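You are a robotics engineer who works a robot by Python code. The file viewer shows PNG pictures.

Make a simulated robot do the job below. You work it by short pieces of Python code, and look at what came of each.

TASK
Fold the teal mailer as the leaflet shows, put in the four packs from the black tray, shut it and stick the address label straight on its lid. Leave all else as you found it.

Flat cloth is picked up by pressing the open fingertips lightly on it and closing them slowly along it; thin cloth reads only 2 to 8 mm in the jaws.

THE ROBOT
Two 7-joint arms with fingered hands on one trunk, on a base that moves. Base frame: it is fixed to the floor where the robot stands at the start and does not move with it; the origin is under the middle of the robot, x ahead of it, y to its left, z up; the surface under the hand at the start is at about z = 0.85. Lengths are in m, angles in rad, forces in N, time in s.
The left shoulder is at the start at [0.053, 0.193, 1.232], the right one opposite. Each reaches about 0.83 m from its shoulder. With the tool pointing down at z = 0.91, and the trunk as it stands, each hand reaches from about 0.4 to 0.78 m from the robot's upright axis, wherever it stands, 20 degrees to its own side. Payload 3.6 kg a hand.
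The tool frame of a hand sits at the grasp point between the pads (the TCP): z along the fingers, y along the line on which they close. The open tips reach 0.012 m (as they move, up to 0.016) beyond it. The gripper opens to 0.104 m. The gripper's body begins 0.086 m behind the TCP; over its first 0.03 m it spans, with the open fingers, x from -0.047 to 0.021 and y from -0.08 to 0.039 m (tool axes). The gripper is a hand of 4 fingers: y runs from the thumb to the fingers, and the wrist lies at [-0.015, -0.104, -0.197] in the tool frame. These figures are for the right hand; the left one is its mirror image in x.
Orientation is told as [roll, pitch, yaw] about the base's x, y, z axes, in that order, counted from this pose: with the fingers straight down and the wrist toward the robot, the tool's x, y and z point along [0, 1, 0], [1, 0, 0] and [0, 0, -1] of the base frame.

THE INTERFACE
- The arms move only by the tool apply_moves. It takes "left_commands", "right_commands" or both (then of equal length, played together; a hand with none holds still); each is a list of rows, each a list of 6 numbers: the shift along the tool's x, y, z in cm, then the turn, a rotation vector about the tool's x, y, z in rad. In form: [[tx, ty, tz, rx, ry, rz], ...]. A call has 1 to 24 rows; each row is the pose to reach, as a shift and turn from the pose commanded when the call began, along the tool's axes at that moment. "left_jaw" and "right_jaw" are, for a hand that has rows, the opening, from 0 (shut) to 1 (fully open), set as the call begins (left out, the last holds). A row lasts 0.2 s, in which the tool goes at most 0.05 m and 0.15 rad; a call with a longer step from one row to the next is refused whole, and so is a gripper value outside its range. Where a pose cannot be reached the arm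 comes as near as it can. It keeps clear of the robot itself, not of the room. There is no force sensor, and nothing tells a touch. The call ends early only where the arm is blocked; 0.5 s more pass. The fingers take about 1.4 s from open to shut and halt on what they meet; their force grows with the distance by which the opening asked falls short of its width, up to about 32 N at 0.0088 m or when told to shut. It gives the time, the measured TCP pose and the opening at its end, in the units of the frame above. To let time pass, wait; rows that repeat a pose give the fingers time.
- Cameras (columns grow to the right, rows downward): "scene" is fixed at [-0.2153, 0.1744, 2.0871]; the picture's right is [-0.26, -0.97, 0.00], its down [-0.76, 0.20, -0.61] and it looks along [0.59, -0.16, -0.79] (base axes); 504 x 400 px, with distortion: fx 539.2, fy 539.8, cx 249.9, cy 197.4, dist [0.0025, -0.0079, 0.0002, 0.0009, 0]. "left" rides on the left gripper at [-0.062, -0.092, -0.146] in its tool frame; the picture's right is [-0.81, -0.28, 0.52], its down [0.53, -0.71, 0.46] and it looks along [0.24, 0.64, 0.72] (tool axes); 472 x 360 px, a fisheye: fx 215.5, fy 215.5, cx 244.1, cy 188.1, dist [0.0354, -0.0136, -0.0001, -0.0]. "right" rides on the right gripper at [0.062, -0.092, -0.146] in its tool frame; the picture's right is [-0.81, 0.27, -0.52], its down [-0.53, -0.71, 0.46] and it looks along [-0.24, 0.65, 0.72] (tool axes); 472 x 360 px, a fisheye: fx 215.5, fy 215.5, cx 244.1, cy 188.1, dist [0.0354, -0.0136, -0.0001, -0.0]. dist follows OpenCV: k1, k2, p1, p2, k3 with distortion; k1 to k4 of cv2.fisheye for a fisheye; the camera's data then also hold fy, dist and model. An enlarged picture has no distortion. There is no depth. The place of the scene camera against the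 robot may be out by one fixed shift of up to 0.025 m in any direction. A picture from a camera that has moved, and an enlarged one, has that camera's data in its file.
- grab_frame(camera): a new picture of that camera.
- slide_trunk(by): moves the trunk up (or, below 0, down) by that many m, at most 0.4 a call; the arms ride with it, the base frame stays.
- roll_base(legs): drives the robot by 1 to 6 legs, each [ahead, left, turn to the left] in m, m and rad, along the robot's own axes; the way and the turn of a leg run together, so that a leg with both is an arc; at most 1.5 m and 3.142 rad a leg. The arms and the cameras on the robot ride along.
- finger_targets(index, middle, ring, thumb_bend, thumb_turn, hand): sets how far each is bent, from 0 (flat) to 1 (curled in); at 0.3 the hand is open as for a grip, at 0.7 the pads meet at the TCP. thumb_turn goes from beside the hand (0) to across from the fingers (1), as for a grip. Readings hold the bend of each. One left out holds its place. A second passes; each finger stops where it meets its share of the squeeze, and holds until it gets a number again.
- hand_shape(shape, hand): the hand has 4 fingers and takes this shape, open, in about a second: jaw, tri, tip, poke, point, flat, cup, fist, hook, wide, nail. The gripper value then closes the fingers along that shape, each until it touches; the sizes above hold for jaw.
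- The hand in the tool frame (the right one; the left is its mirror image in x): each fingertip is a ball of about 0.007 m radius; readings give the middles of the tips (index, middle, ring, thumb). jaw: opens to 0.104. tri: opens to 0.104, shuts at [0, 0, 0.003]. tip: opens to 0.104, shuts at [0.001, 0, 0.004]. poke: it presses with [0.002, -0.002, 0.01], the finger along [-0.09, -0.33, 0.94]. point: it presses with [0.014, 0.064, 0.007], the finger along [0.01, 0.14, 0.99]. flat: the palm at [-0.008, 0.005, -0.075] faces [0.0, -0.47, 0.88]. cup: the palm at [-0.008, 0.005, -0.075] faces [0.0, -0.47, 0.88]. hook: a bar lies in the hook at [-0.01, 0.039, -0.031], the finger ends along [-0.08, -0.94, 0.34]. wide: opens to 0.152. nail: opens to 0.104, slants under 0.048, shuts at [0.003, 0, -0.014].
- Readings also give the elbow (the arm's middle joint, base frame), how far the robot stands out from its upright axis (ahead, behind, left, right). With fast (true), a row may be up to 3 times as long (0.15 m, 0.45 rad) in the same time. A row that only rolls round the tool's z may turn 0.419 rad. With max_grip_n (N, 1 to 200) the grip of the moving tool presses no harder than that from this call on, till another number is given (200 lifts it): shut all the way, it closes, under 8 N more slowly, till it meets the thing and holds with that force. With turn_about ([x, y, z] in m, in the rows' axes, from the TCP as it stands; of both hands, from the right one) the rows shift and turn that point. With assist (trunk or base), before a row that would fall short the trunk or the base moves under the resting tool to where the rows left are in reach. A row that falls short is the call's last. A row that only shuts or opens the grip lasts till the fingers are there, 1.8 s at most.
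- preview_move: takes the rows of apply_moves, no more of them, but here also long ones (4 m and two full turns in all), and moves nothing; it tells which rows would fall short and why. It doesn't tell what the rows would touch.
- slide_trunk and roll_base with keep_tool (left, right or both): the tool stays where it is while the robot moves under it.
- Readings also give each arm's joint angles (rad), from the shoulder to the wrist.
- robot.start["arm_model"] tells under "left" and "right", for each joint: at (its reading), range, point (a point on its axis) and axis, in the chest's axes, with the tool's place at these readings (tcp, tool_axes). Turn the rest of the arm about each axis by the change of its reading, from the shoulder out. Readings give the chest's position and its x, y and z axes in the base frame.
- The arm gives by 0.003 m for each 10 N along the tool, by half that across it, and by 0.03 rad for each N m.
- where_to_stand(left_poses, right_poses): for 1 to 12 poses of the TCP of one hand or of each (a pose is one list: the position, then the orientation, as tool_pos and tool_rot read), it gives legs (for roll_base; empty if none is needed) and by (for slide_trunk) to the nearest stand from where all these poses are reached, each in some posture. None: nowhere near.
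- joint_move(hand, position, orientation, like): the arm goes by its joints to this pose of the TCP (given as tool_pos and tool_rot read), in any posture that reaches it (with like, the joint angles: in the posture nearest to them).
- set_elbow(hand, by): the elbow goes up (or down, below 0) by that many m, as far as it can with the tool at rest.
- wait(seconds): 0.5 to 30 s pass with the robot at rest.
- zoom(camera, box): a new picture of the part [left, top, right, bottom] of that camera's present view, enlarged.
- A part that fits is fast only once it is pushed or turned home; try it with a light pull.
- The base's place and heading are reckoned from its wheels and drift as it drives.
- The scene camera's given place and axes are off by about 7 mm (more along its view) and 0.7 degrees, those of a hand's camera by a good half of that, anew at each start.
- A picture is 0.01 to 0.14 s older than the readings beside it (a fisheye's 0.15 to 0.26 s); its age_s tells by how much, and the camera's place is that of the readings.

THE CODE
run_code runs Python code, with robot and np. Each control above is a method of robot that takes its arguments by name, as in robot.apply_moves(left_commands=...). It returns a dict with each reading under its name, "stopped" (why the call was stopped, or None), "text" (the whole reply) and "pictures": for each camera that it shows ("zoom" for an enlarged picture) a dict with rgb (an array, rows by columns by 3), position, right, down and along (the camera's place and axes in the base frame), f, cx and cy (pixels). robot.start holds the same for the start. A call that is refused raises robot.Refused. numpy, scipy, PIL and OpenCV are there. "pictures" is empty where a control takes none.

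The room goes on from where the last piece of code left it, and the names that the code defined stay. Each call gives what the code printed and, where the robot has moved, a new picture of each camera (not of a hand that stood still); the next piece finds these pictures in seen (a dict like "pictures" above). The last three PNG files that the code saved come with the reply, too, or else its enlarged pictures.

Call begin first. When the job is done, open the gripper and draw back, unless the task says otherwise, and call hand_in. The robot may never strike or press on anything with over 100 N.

Request:
begin()

```text
The code runs in /workdir/runs/start0.
time_s: 0.0
left_tool_pos: [0.441, 0.3783, 1.0163]
left_tool_rot: [0.001, 0.001, 0.0]
left_finger_gap: 0.1036
left_shape: jaw
left_bend: [0.3, 0.3, 0.3, 0.3, 0.97]
left_fingertips: [[-0.006, 0.0571, 0.0027], [0.0118, 0.0591, 0.0045], [0.0272, 0.0597, 0.0], [0.0, -0.0589, 0.0019]]
left_joint angles: [0.44, 1.03, 0.257, 2.107, 0.986, -1.484, 0.332]
left_elbow: [0.0914, 0.4624, 1.0793]
right_tool_pos: [0.5312, -0.1083, 1.0889]
right_tool_rot: [0.0, -0.001, -0.001]
right_finger_gap: 0.1038
right_shape: jaw
right_bend: [0.3, 0.3, 0.3, 0.3, 0.97]
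right_fingertips: [[0.0058, 0.058, 0.0026], [-0.0107, 0.0593, 0.0042], [-0.0277, 0.0588, 0.0007], [-0.0002, -0.0593, 0.0024]]
right_joint angles: [1.642, 0.642, -0.998, 1.96, -2.281, 1.728, -2.105]
right_elbow: [0.3106, -0.3583, 1.1682]
trunk travel left (down, up): [-0.46, 0.076]
robot x, y, heading: [0.0014, -0.0006, -0.006]
stands out: [0.607, 0.26, 0.538, 0.433]
chest position: [0.0348, -0.0001, 1.2392]
chest axes: [[0.9278, 0.0, -0.3731], [0.0, 1.0, 0.0], [0.3731, 0.0, 0.9278]]
at 0 s; pictures: scene, right, left
```

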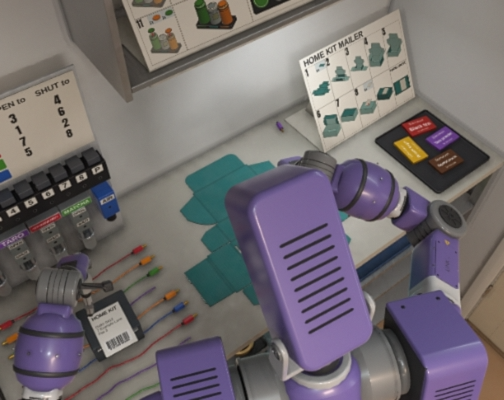

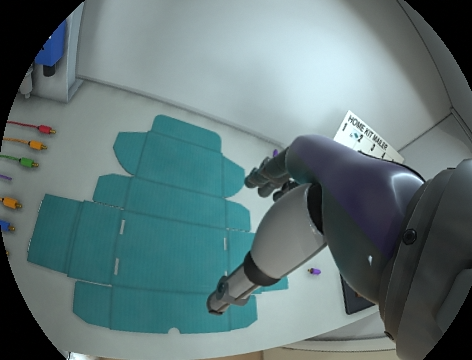

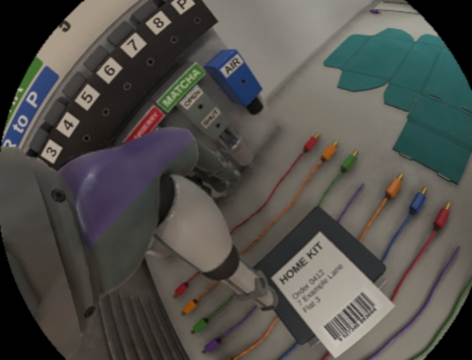

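```python
from PIL import Image
import cv2
print(robot.start.keys())
print(robot.start['arm_model'])
def save(p,name,scale=1):
    im=Image.fromarray(p['rgb'] if isinstance(p,dict) else p)
    if scale!=1: im=im.resize((int(im.width*scale),int(im.height*scale)),Image.LANCZOS)
    im.save(name)
z=robot.zoom(camera='scene',box=[290,0,430,160])
print(z.keys(), z['pictures'].keys())
p=z['pictures']['zoom']; print({k:(v if k!='rgb' else v.shape) for k,v in p.items()})
save(p,'a.png',2)
z=robot.zoom(camera='scene',box=[365,90,504,200]); save(z['pictures']['zoom'],'b.png',1.5)
z=robot.zoom(camera='scene',box=[60,270,190,380]); save(z['pictures']['zoom'],'c.png',1.5)
```

```text
dict_keys(['stopped', 'text', 'time_s', 'left_tool_pos', 'left_tool_rot', 'left_finger_gap', 'left_shape', 'left_bend', 'left_fingertips', 'left_joint angles', 'left_elbow', 'right_tool_pos', 'right_tool_rot', 'right_finger_gap', 'right_shape', 'right_bend', 'right_fingertips', 'right_joint angles', 'right_elbow', 'trunk travel left (down, up)', 'robot x, y, heading', 'stands out', 'chest position', 'chest axes', 'pictures', 'arm_model'])
{'left': {'at': [0.44035, 1.02922, 0.25674, 2.10626, 0.98576, -1.48405, 0.33179], 'range': [[-1.15192, 2.96706], [-0.40143, 2.56563], [-2.56563, 2.56563], [0.03491, 2.51327], [-2.86234, 2.86234], [-2.00713, 2.00713], [-3.00197, 3.00197]], 'point': [[0.02, 0.1246, 0.0], [0.02, 0.1926, 0.0], [0.0406, 0.2728, -0.0437], [0.1114, 0.4638, -0.1277], [0.1802, 0.4573, -0.0602], [0.29, 0.3937, 0.089], [0.3371, 0.3937, 0.0606]], 'axis': [[0.0, -1.0, 0.0], [0.9046, 0.0, 0.4262], [-0.2197, -0.8569, 0.4664], [0.5829, -0.4986, -0.6415], [-0.5607, 0.3246, -0.7618], [-0.1684, -0.9454, -0.2789], [-0.8563, 0.0001, 0.5165]], 'slides': [False, False, False, False, False, False, False], 'tcp':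 [0.4605, 0.3787, -0.055], 'tool_axes': [[0.0001, 1.0, 0.0], [0.9278, -0.0001, 0.373], [0.373, -0.0001, -0.9278]]}, 'right': {'at': [1.64148, 0.64193, -0.99798, 1.96035, -2.28132, 1.7277, -2.10539], 'range': [[-1.15192, 2.96706], [-0.40143, 2.56563], [-2.56563, 2.56563], [0.03491, 2.51327], [-2.86234, 2.86234], [-2.00713, 2.00713], [-3.00197, 3.00197]], 'point': [[0.02, -0.1246, 0.0], [0.02, -0.1926, 0.0], [0.0948, -0.2487, 0.0053], [0.2828, -0.3598, 0.0345], [0.321, -0.2901, 0.0895], [0.3456, -0.1237, 0.1897], [0.3927, -0.1237, 0.1613]], 'axis': [[0.0, -1.0, 0.0], [0.0706, 0.0, -0.9975], [0.7989, -0.5987, 0.0566], [-0.3831, -0.4341, 0.8154], [0.1254, 0.8501, 0.5115], [-0.4439, 0.5092, -0.7374], [0.8568, 0.0, -0.5157]], 'slides': [False, False, False, False, False, False, False], 'tcp': [0.5162, -0.1087, 0.0458], 'tool_axes': [[-0.0002, 1.0, -0.0002], [0.9275, 0.0003, 0.3739], [0.3739, -0.0001, -0.9275]]}}
dict_keys(['stopped', 'text', '2.47 times; it has an f, cx and cy of its own', 'pictures']) dict_keys(['zoom'])
{'position': array([-0.2153,  0.1744,  2.0871]), 'right': array([-0.2574, -0.9663,  0.    ]), 'down': array([-0.763 ,  0.2033, -0.6136]), 'along': array([ 0.593 , -0.158 , -0.7896]), 'f': 1334.4, 'cx': -20.2, 'cy': 487.9, 'age_s': 0.023, 'rgb': (396, 504, 3)}
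at 0 s; pictures: a.png, b.png, c.png
```

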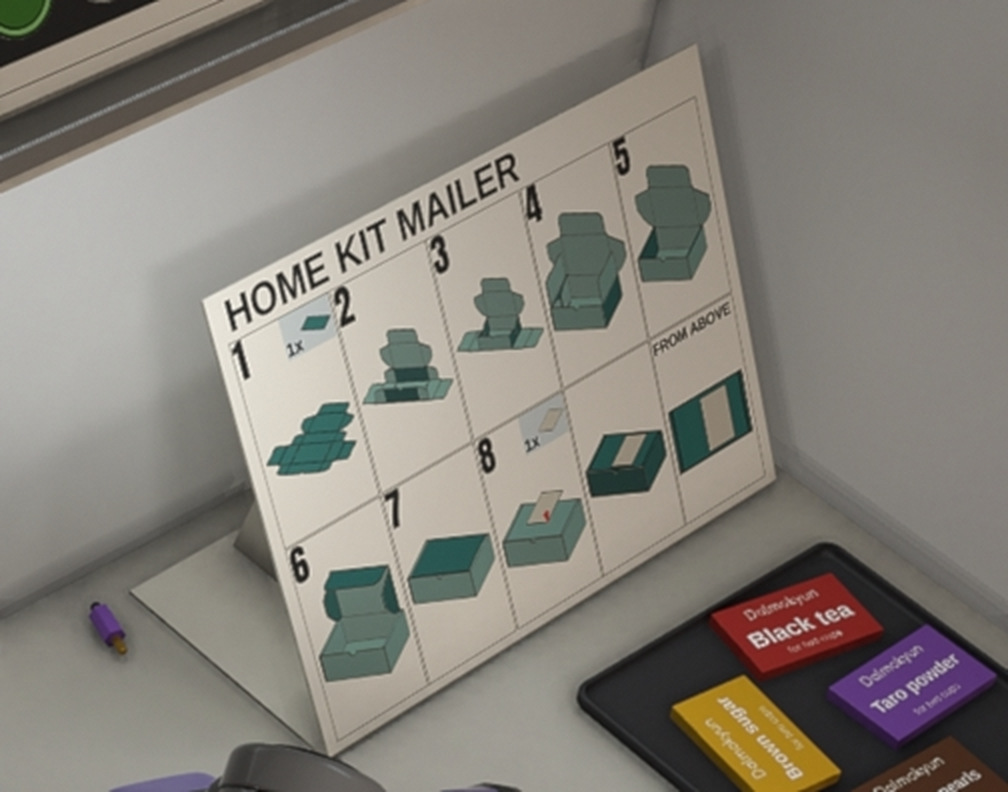

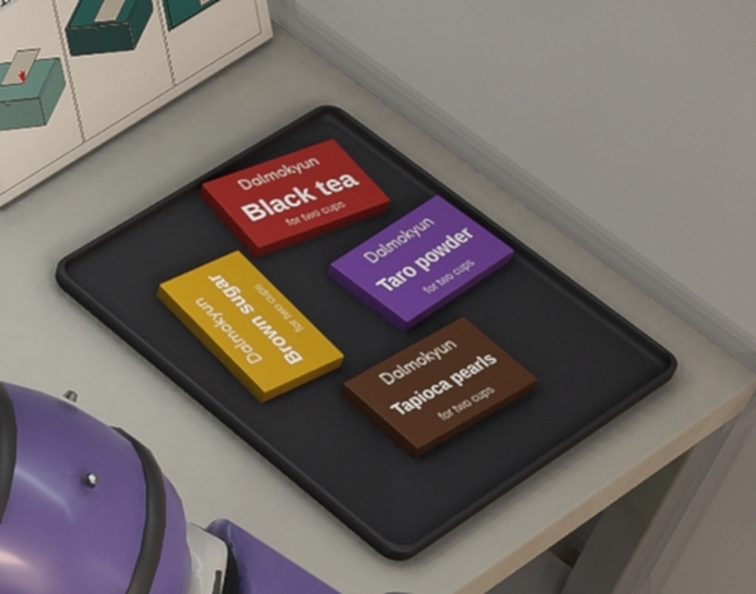

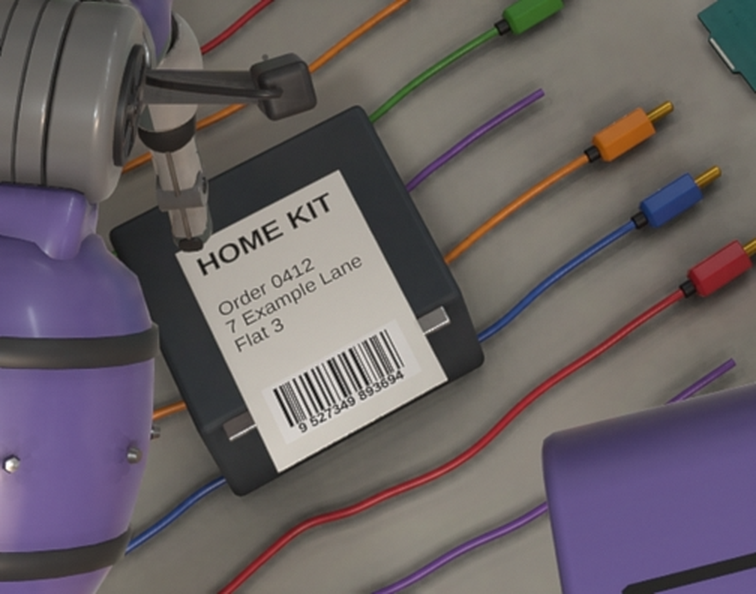

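```python
for n,b in zip('abc',[[300,40,370,110],[345,20,415,90],[315,85,385,150]]):
    z=robot.zoom(camera='scene',box=b); save(z['pictures']['zoom'],n+'.png',2)
```

```text
at 0 s; pictures: a.png, b.png, c.png
```

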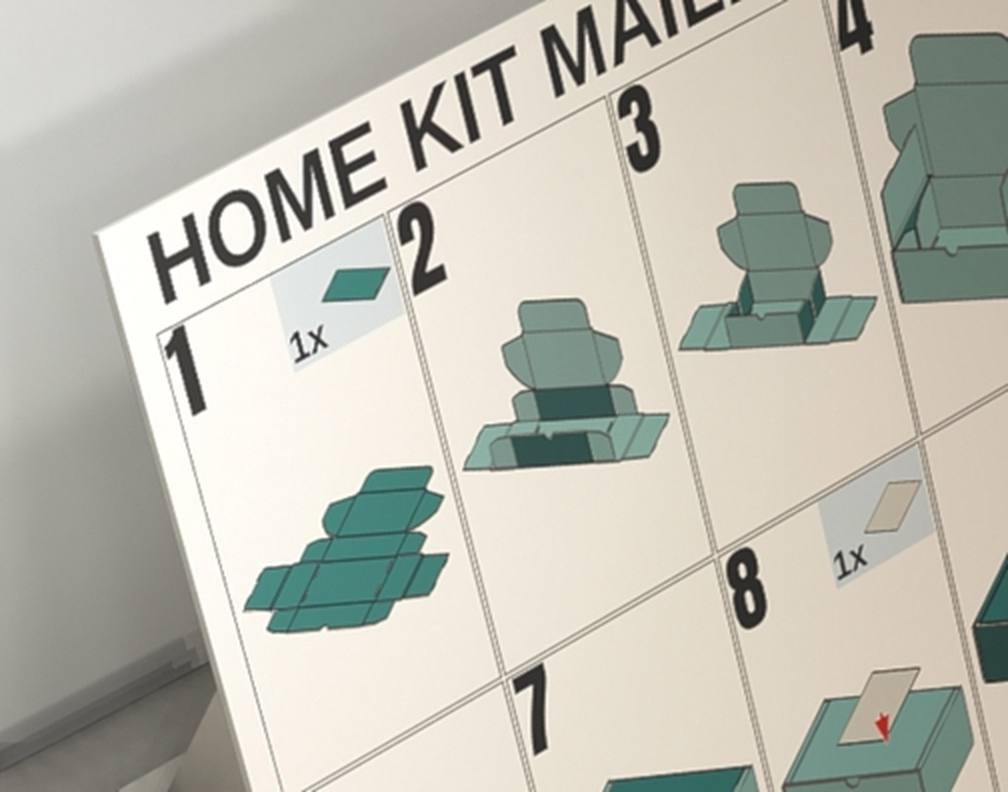

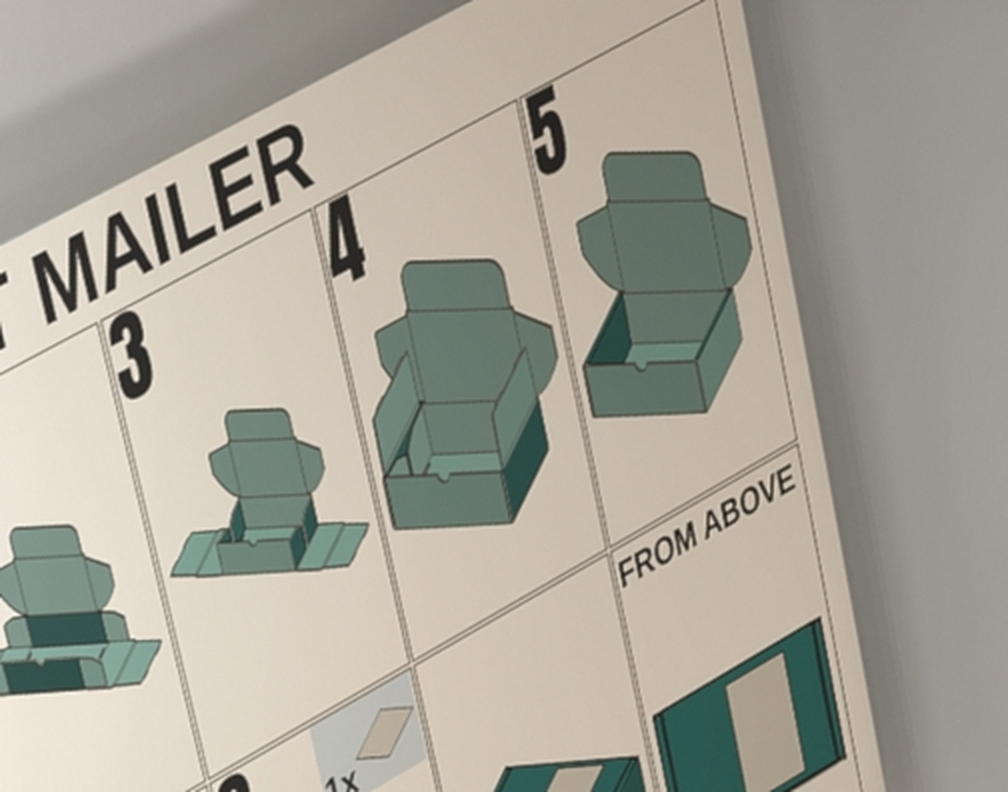

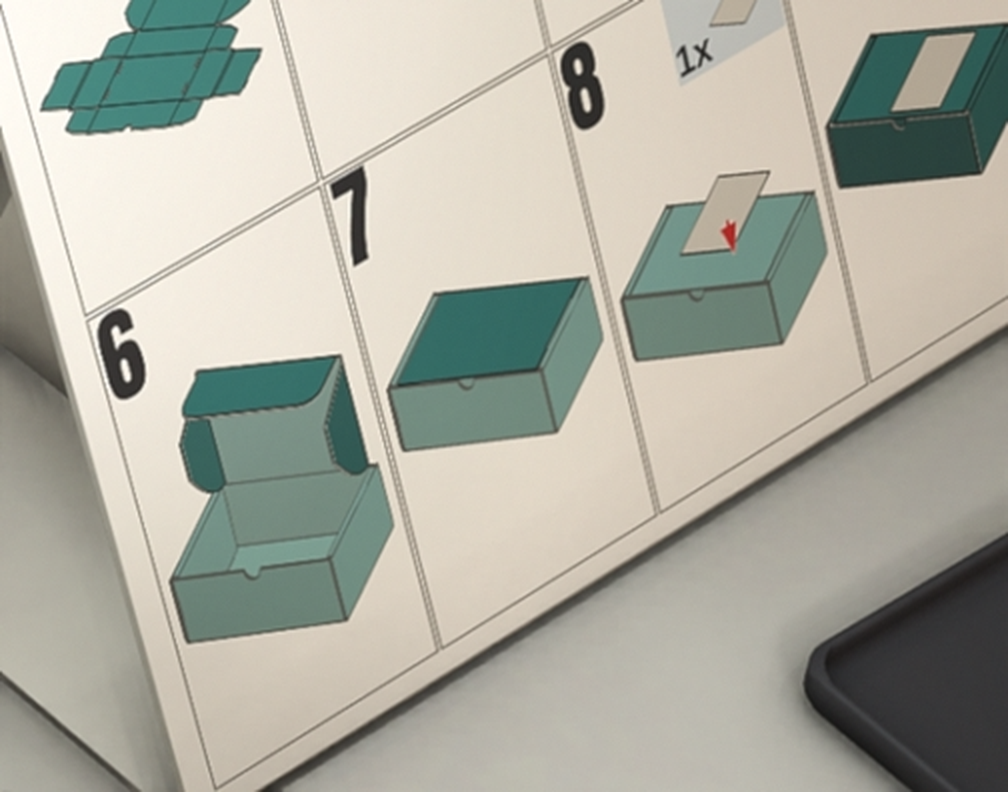

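```python
import time
from scipy.spatial.transform import Rotation as Rot
R0=np.array([[0,1,0],[1,0,0],[0,0,-1.]]).T
def rpy2R(rpy): return Rot.from_euler('xyz',rpy).as_matrix()@R0
def R2rpy(R): return Rot.from_matrix(R@R0.T).as_euler('xyz')
for k,p in robot.start['pictures'].items():
    print(k,{a:(b if a!='rgb' else b.shape) for a,b in p.items()})
p=robot.start['pictures']['right']
save(p,'a.png',2.5)
z=robot.zoom(camera='right',box=[10,100,300,350]); save(z['pictures']['zoom'],'b.png',2.2)
print({a:(b if a!='rgb' else b.shape) for a,b in z['pictures']['zoom'].items()})
```

```text
scene {'position': array([-0.2153,  0.1744,  2.0871]), 'right': array([-0.2574, -0.9663,  0.    ]), 'down': array([-0.763 ,  0.2033, -0.6136]), 'along': array([ 0.593 , -0.158 , -0.7896]), 'f': 539.2, 'cx': 249.9, 'cy': 197.4, 'fy': 539.8, 'dist': array([ 0.0025, -0.0079,  0.0002,  0.0009,  0.    ]), 'model': 'radial', 'age_s': 0.023, 'rgb': (400, 504, 3)}
right {'position': array([ 0.4392, -0.0466,  1.2367]), 'right': array([ 0.2732, -0.8105,  0.5181]), 'down': array([-0.7129, -0.5322, -0.4567]), 'along': array([ 0.6459, -0.2445, -0.7232]), 'f': 215.5, 'cx': 244.1, 'cy': 188.1, 'fy': 215.5, 'dist': array([ 0.0354, -0.0136, -0.0001, -0.    ]), 'model': 'fisheye', 'age_s': 0.236, 'rgb': (360, 472, 3)}
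left {'position': array([0.349 , 0.3167, 1.1634]), 'right': array([-0.2754, -0.8105, -0.517 ]), 'down': array([-0.7127,  0.5331, -0.456 ]), 'along': array([ 0.6452,  0.2428, -0.7244]), 'f': 215.5, 'cx': 244.1, 'cy': 188.1, 'fy': 215.5, 'dist': array([ 0.0354, -0.0136, -0.0001, -0.    ]), 'model': 'fisheye', 'age_s': 0.227, 'rgb': (360, 472, 3)}
{'position': array([ 0.4392, -0.0466,  1.2367]), 'right': array([ 0.2732, -0.8105,  0.5181]), 'down': array([-0.7129, -0.5322, -0.4567]), 'along': array([ 0.6459, -0.2445, -0.7232]), 'f': 110.0, 'cx': 235.8, 'cy': 235.8, 'age_s': 0.236, 'rgb': (472, 472, 3)}
at 0 s; pictures: a.png, b.png
```

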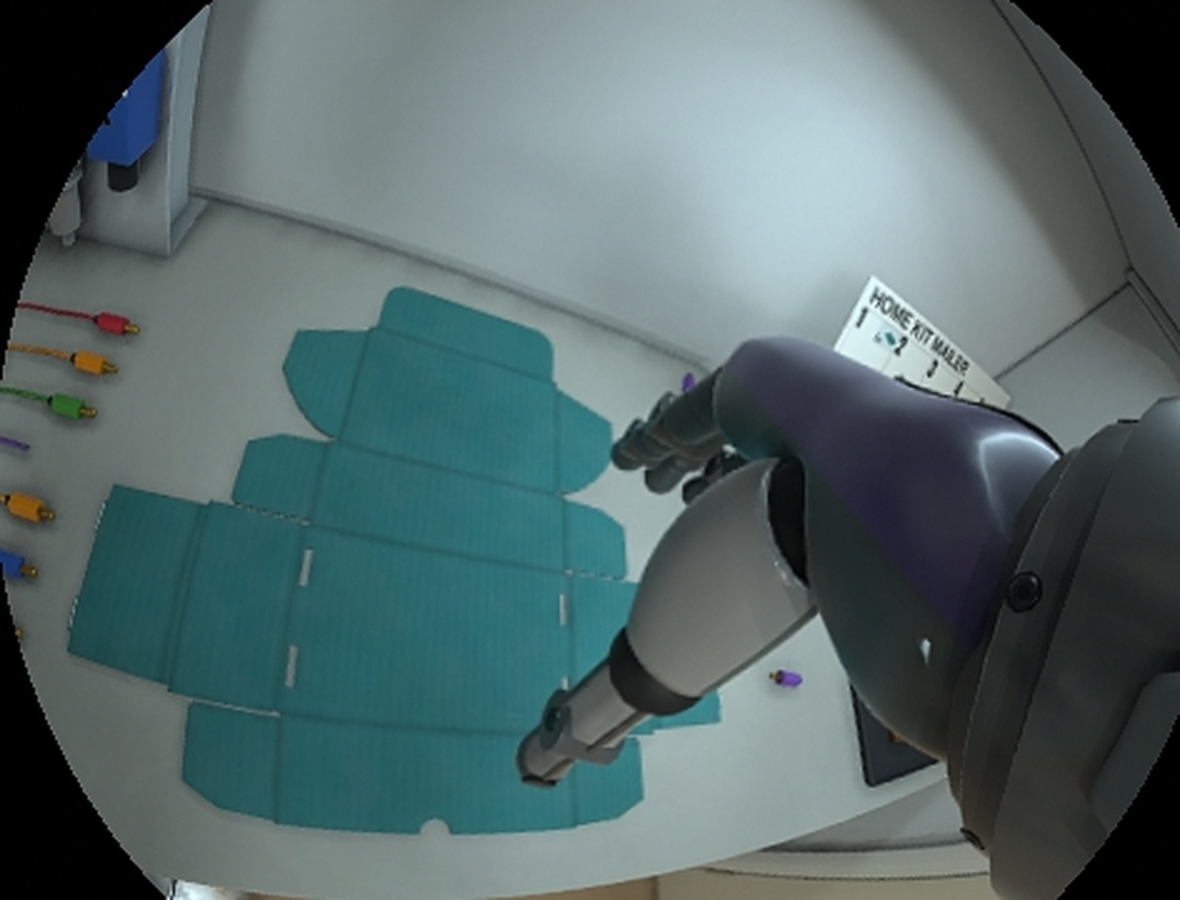

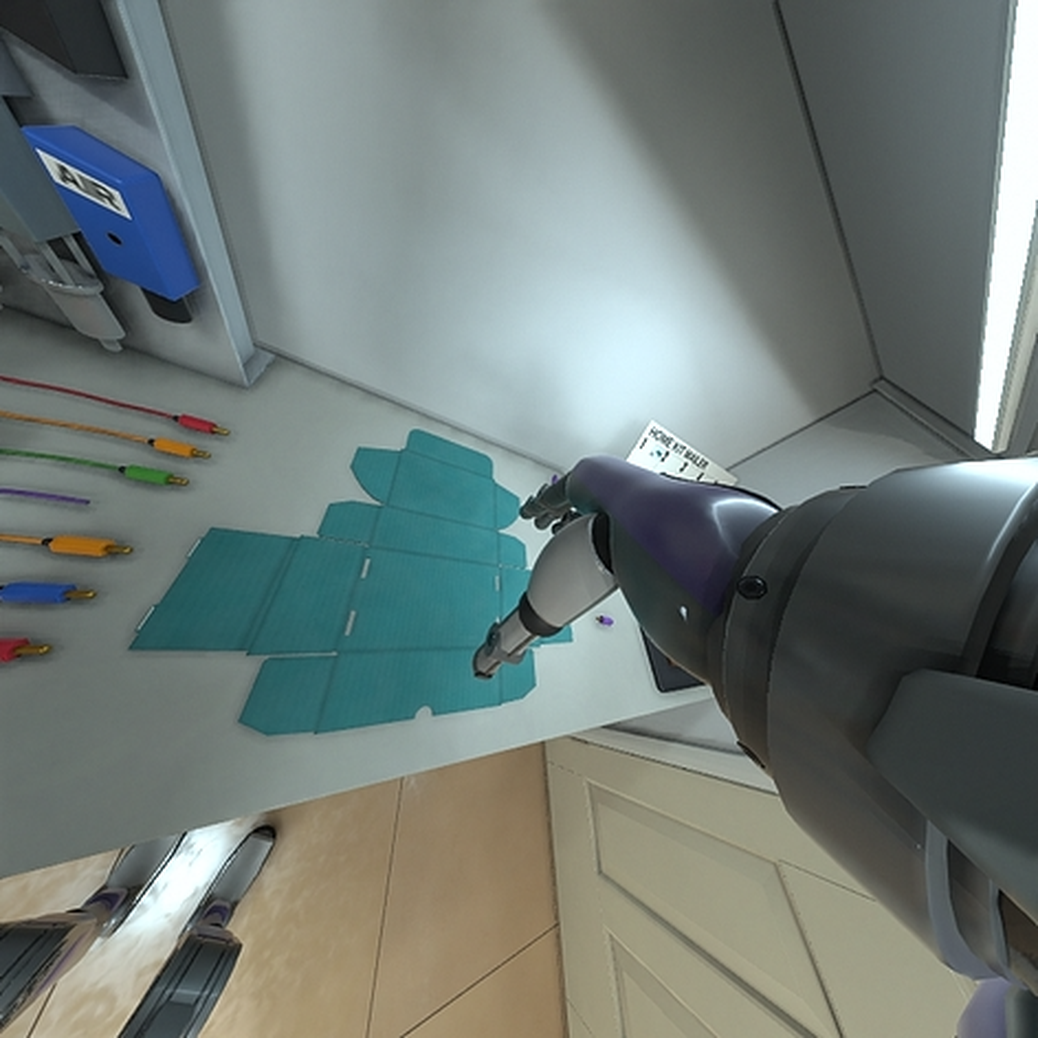

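```python
def proj(p,P):
    P=np.asarray(P,float); sh=P.shape[:-1]; P=P.reshape(-1,3)-p['position']
    x=P@p['right']; y=P@p['down']; z=P@p['along']
    fy=p.get('fy',p['f'])
    if p.get('model')=='fisheye':
        r=np.hypot(x,y)+1e-12; th=np.arctan2(r,z); k=p['dist']
        td=th*(1+k[0]*th**2+k[1]*th**4+k[2]*th**6+k[3]*th**8)
        u=p['f']*td*x/r+p['cx']; v=fy*td*y/r+p['cy']
        u[th>1.5]=-1e4
    else:
        a=x/z;b=y/z
        if 'dist' in p:
            k=p['dist']; r2=a*a+b*b; c=1+k[0]*r2+k[1]*r2**2+k[4]*r2**3
            a,b=a*c+2*k[2]*a*b+k[3]*(r2+2*a*a), b*c+k[2]*(r2+2*b*b)+2*k[3]*a*b
        u=p['f']*a+p['cx']; v=fy*b+p['cy']; u[z<=0]=-1e4
    return np.stack([u,v],-1).reshape(sh+(2,))
def ray(p,u,v):
    fy=p.get('fy',p['f']); a=(u-p['cx'])/p['f']; b=(v-p['cy'])/fy
    if p.get('model')=='fisheye':
        td=np.hypot(a,b)+1e-12; th=td; k=p['dist']
        for i in range(30): th=td/(1+k[0]*th**2+k[1]*th**4+k[2]*th**6+k[3]*th**8)
        d=np.array([np.sin(th)*a/td,np.sin(th)*b/td,np.cos(th)])
    else:
        if 'dist' in p:
            K=np.array([[p['f'],0,p['cx']],[0,fy,p['cy']],[0,0,1]])
            a,b=cv2.undistortPoints(np.array([[[u,v]]],float),K,p['dist'])[0,0]
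        d=np.array([a,b,1.])
    d=d[0]*p['right']+d[1]*p['down']+d[2]*p['along']
    return d/np.linalg.norm(d)
def onz(p,u,v,z):
    d=ray(p,u,v); return p['position']+d*(z-p['position'][2])/d[2]
def tri(obs):
    A=np.zeros((3,3));b=np.zeros(3)
    for p,u,v in obs:
        d=ray(p,u,v); M=np.eye(3)-np.outer(d,d); A+=M; b+=M@p['position']
    X=np.linalg.solve(A,b)
    return X,[np.linalg.norm(np.cross(X-p['position'],ray(p,u,v))) for p,u,v in obs]
def topdown(p,xr,yr,z,res=0.0006,grid=0.05):
    xs=np.arange(xr[1],xr[0],-res); ys=np.arange(yr[1],yr[0],-res)
    X,Y=np.meshgrid(xs,ys,indexing='ij')
    uv=proj(p,np.stack([X,Y,np.full_like(X,z)],-1)).astype(np.float32)
    im=cv2.remap(p['rgb'],uv[...,0],uv[...,1],cv2.INTER_CUBIC)
    if grid:
        ov=im.copy()
        for x in np.arange(np.ceil(xr[0]/grid)*grid,xr[1],grid):
            r=int(round((xr[1]-x)/res)); cv2.line(ov,(0,r),(im.shape[1],r),(255,255,0),1)
        for y in np.arange(np.ceil(yr[0]/grid)*grid,yr[1],grid):
            c=int(round((yr[1]-y)/res)); cv2.line(ov,(c,0),(c,im.shape[0]),(255,255,0),1)
        im=cv2.addWeighted(ov,0.3,im,0.7,0)
        for x in np.arange(np.ceil(xr[0]/grid)*grid,xr[1],grid):
            r=int(round((xr[1]-x)/res)); cv2.putText(im,'%.2f'%x,(2,r-2),0,0.4,(255,0,0),1)
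        for y in np.arange(np.ceil(yr[0]/grid)*grid,yr[1],grid):
            c=int(round((yr[1]-y)/res)); cv2.putText(im,'%.2f'%y,(c+2,12),0,0.4,(255,0,0),1)
    return im
P0=robot.start['pictures']
save(topdown(P0['right'],(0.25,0.85),(-0.4,0.3),0.85,0.0007),'a.png')
save(topdown(P0['scene'],(0.2,0.95),(-0.75,0.65),0.85,0.0012),'b.png')
```

```text
at 0 s; pictures: a.png, b.png
```

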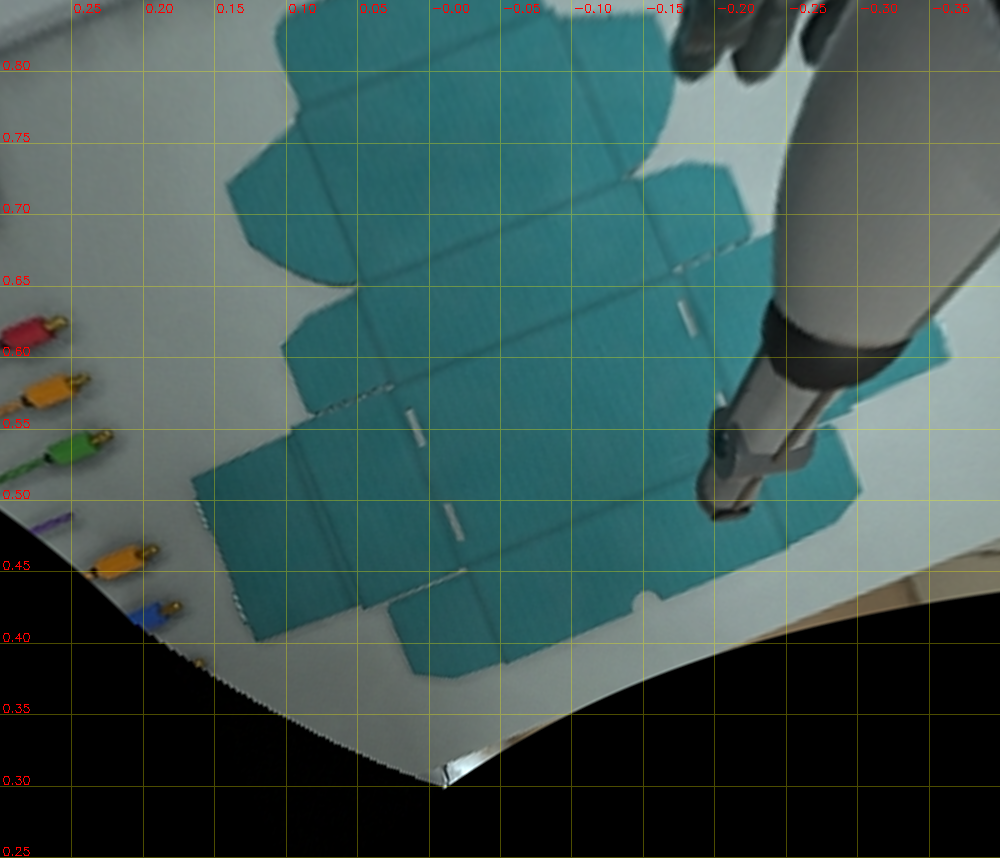

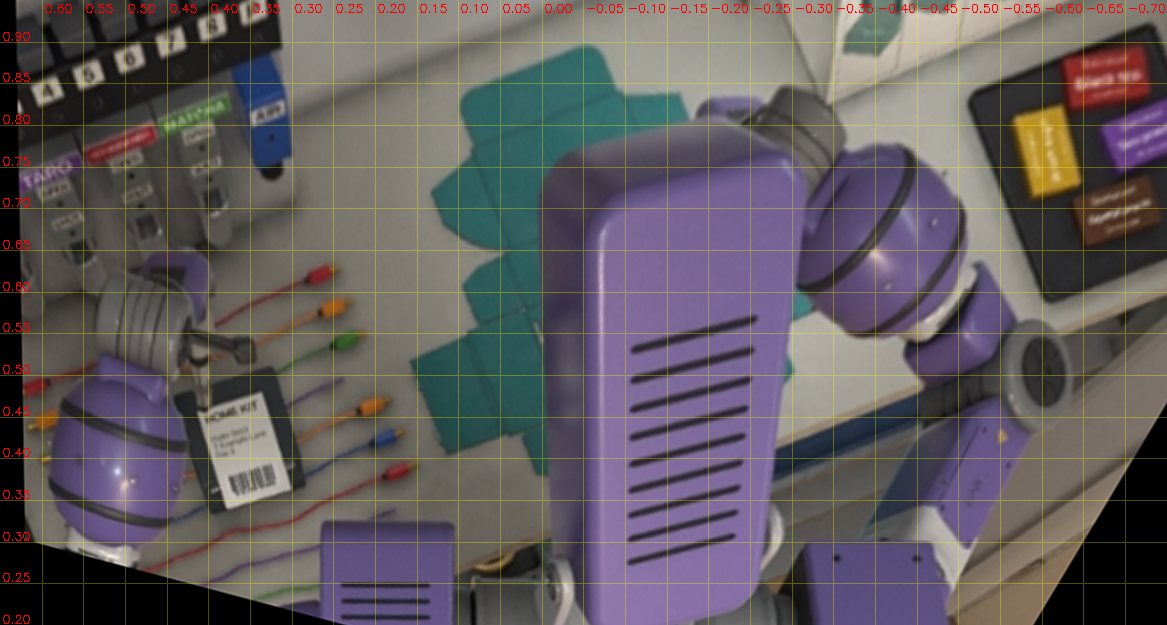

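```python
S=robot.start
def upd(r):
    global S
    if 'left_tool_pos' in r: S=r
    return r
TH=np.radians(21.8)
r=upd(robot.roll_base(legs=[[-0.05,0,0],[0,0,TH+0.006],[0.0,-0.31,0]]))
print(r['text'])
```

```text
time_s: 2.7
left_tool_pos: [0.4192, 0.3781, 1.017]
left_tool_rot: [0.001, 0.001, 0.0]
left_finger_gap: 0.1036
left_shape: jaw
left_bend: [0.3, 0.3, 0.3, 0.3, 0.97]
left_fingertips: [[-0.006, 0.0571, 0.0027], [0.0118, 0.0591, 0.0045], [0.0272, 0.0597, 0.0], [0.0, -0.0589, 0.0019]]
left_joint angles: [0.44, 1.03, 0.257, 2.107, 0.986, -1.484, 0.332]
left_elbow: [0.0684, 0.4648, 1.0767]
right_tool_pos: [0.506, -0.1103, 1.0896]
right_tool_rot: [0.0, -0.001, -0.001]
right_finger_gap: 0.1038
right_shape: jaw
right_bend: [0.3, 0.3, 0.3, 0.3, 0.97]
right_fingertips: [[0.0058, 0.058, 0.0026], [-0.0107, 0.0593, 0.0042], [-0.0277, 0.0588, 0.0007], [-0.0002, -0.0593, 0.0024]]
right_joint angles: [1.642, 0.642, -0.998, 1.96, -2.281, 1.728, -2.105]
right_elbow: [0.2838, -0.3591, 1.1662]
trunk travel left (down, up): [-0.46, 0.076]
robot x, y, heading: [-0.0237, 0.0024, -0.001]
stands out: [0.607, 0.26, 0.538, 0.433]
chest position: [0.0113, -0.0012, 1.2389]
chest axes: [[0.9278, -0.0005, -0.3731], [0.0006, 1.0, 0.0], [0.3731, -0.0002, 0.9278]]
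stopped in leg 1: the robot was blocked (the scanner: something stands in an arm's way); the commanded pose is now the measured one
at 3 s; pictures: scene, right, left
```

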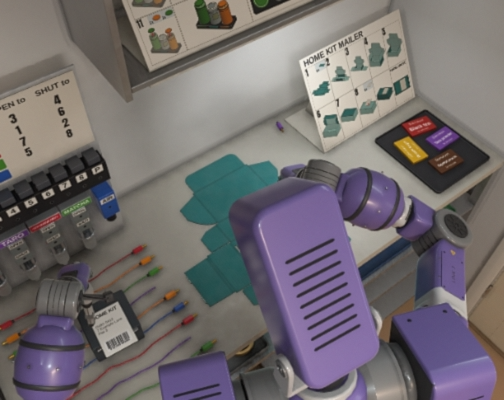

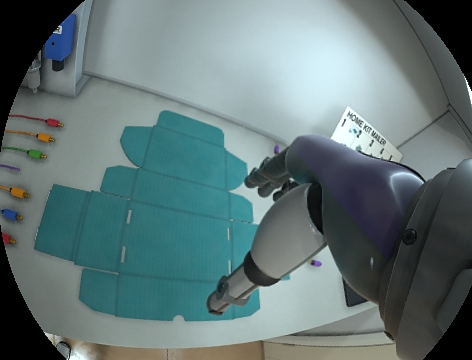

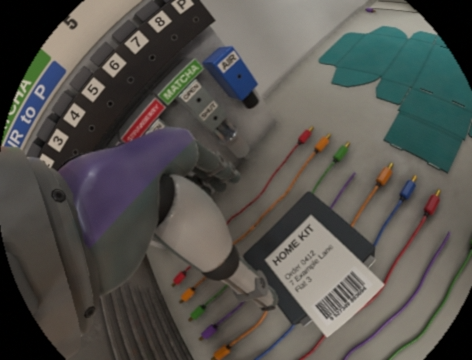

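```python
CMD={}
def meas(h): return np.array(S[h+'_tool_pos'],float), rpy2R(S[h+'_tool_rot'])
def sync(h=None):
    for k in ([h] if h else ['left','right']): CMD[k]=meas(k)
sync()
for n,c,b in [('a','left',[0,0,472,360]),('b','right',[0,0,472,360])]:
    z=robot.zoom(camera=c,box=b); save(z['pictures']['zoom'],n+'.png',1.6); print(z['text'])
z=robot.zoom(camera='scene',box=[0,200,250,400]); save(z['pictures']['zoom'],'c.png',1.3)
```

```text
0.51 times; it has an f, cx and cy of its own
0.51 times; it has an f, cx and cy of its own
at 3 s; pictures: a.png, b.png, c.png
```

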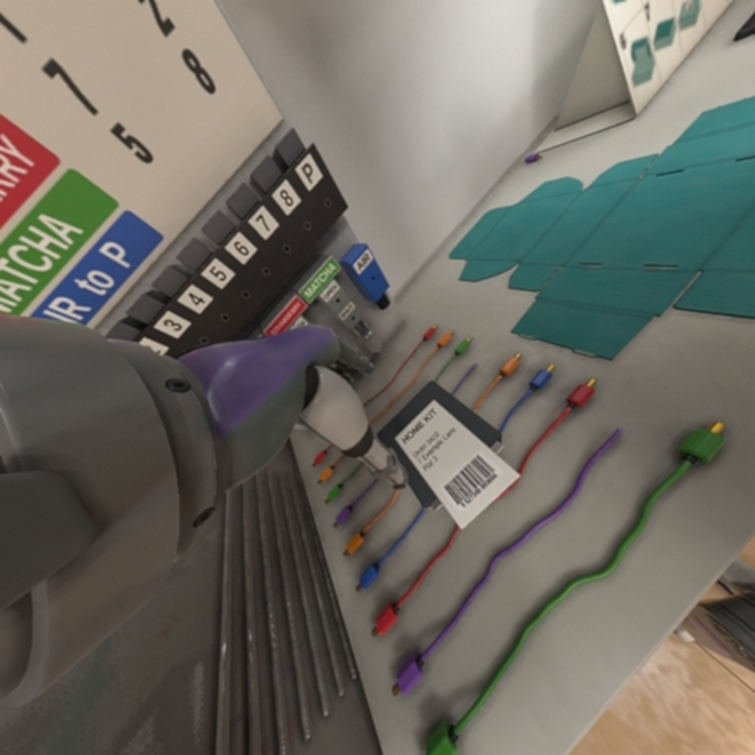

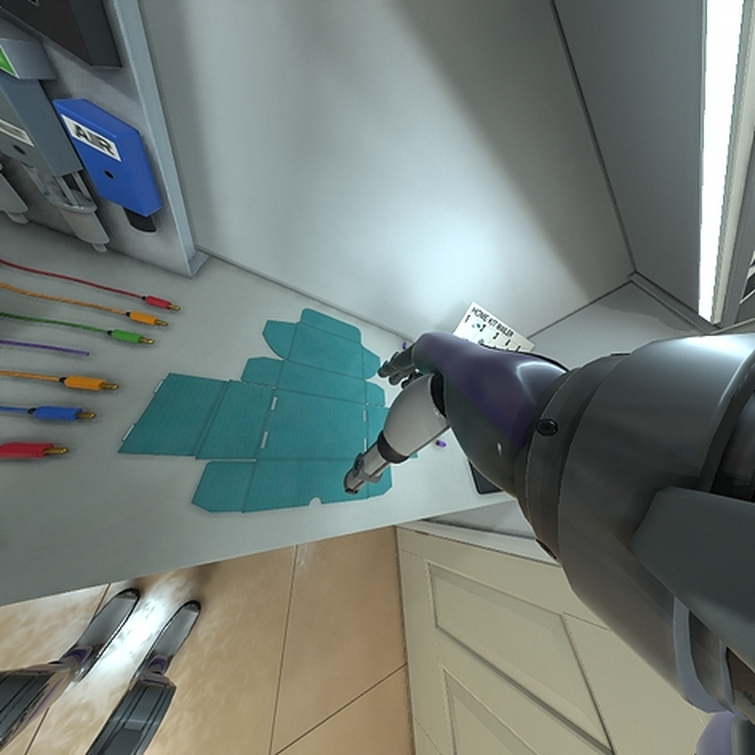

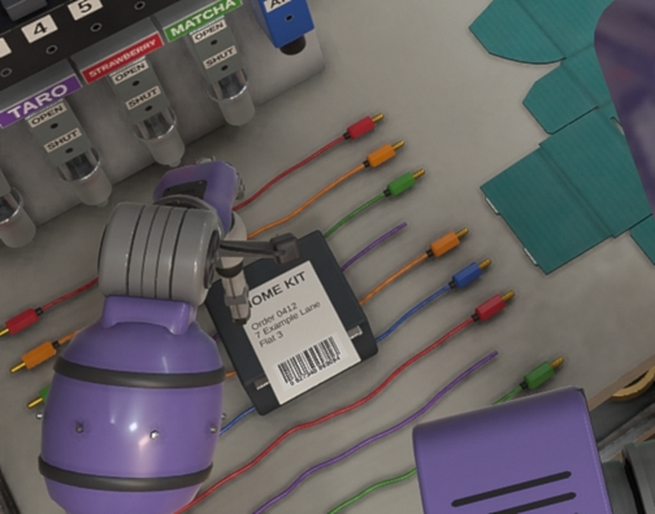

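```python
r=upd(robot.roll_base(legs=[[0.09,-0.285,0]]))
print(r['robot x, y, heading'],r['stopped'])
if not r['stopped']:
    r=upd(robot.roll_base(legs=[[0,0,TH-r['robot x, y, heading'][2]]]))
    print(r['robot x, y, heading'],r['stopped'])
sync()
```

```text
[0.0655, -0.2827, -0.0] None
[0.0619, -0.2834, 0.375] None
at 8 s; pictures: scene, right, left
```

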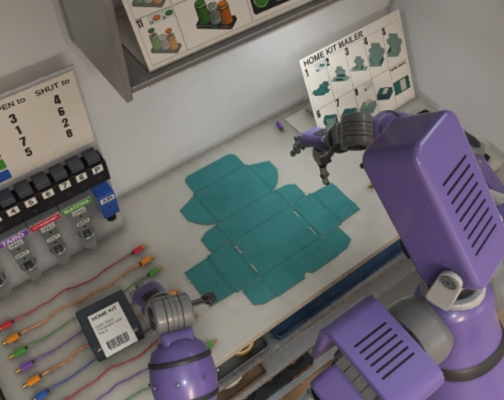

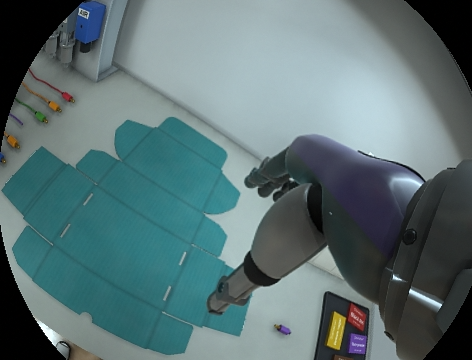

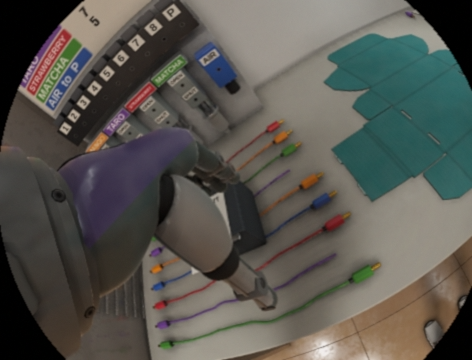

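```python
OW=np.array([0.0619,-0.2834,0]); RW=Rot.from_euler('z',TH).as_matrix()
def b2w(P): return (np.asarray(P,float)-OW)@RW
def w2b(P): return np.asarray(P,float)@RW.T+OW
def toW(p):
    q=dict(p); q['position']=b2w(p['position'])
    for k in ('right','down','along'): q[k]=np.asarray(p[k])@RW
    return q
def meas(h): return b2w(S[h+'_tool_pos']), RW.T@rpy2R(S[h+'_tool_rot'])
def grab(c): 
    r=robot.grab_frame(camera=c); return toW(r['pictures'][c])
def zoom(c,box):
    return toW(robot.zoom(camera=c,box=[int(round(b)) for b in box])['pictures']['zoom'])
sync(); print(CMD)
ps=zoom('scene',[165,135,375,315]); pr=grab('right'); pl=grab('left')
save(topdown(ps,(0.3,0.92),(-0.33,0.33),0.85,0.0007),'a.png')
save(topdown(pr,(0.3,0.92),(-0.33,0.33),0.85,0.0007),'b.png')
save(topdown(toW(seen['scene']),(0.2,1.0),(-0.8,0.8),0.85,0.0014,0.1),'c.png')
```

```text
{'left': (array([0.44725655, 0.37556125, 1.0178    ]), array([[ 5.48373849e-03,  9.99984475e-01,  9.89019317e-04],
       [ 9.99982964e-01, -5.48174674e-03, -2.00545035e-03],
       [-1.99999767e-03,  9.99999833e-04, -9.99997500e-01]])), 'right': (array([ 0.53246561, -0.11366959,  1.0896    ]), array([[ 5.48174674e-03,  9.99984975e-01,  5.48174857e-06],
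       [ 9.99984475e-01, -5.48174948e-03,  9.99984808e-04],
       [ 9.99999833e-04,  0.00000000e+00, -9.99999500e-01]]))}
at 8 s; pictures: a.png, b.png, c.png
```

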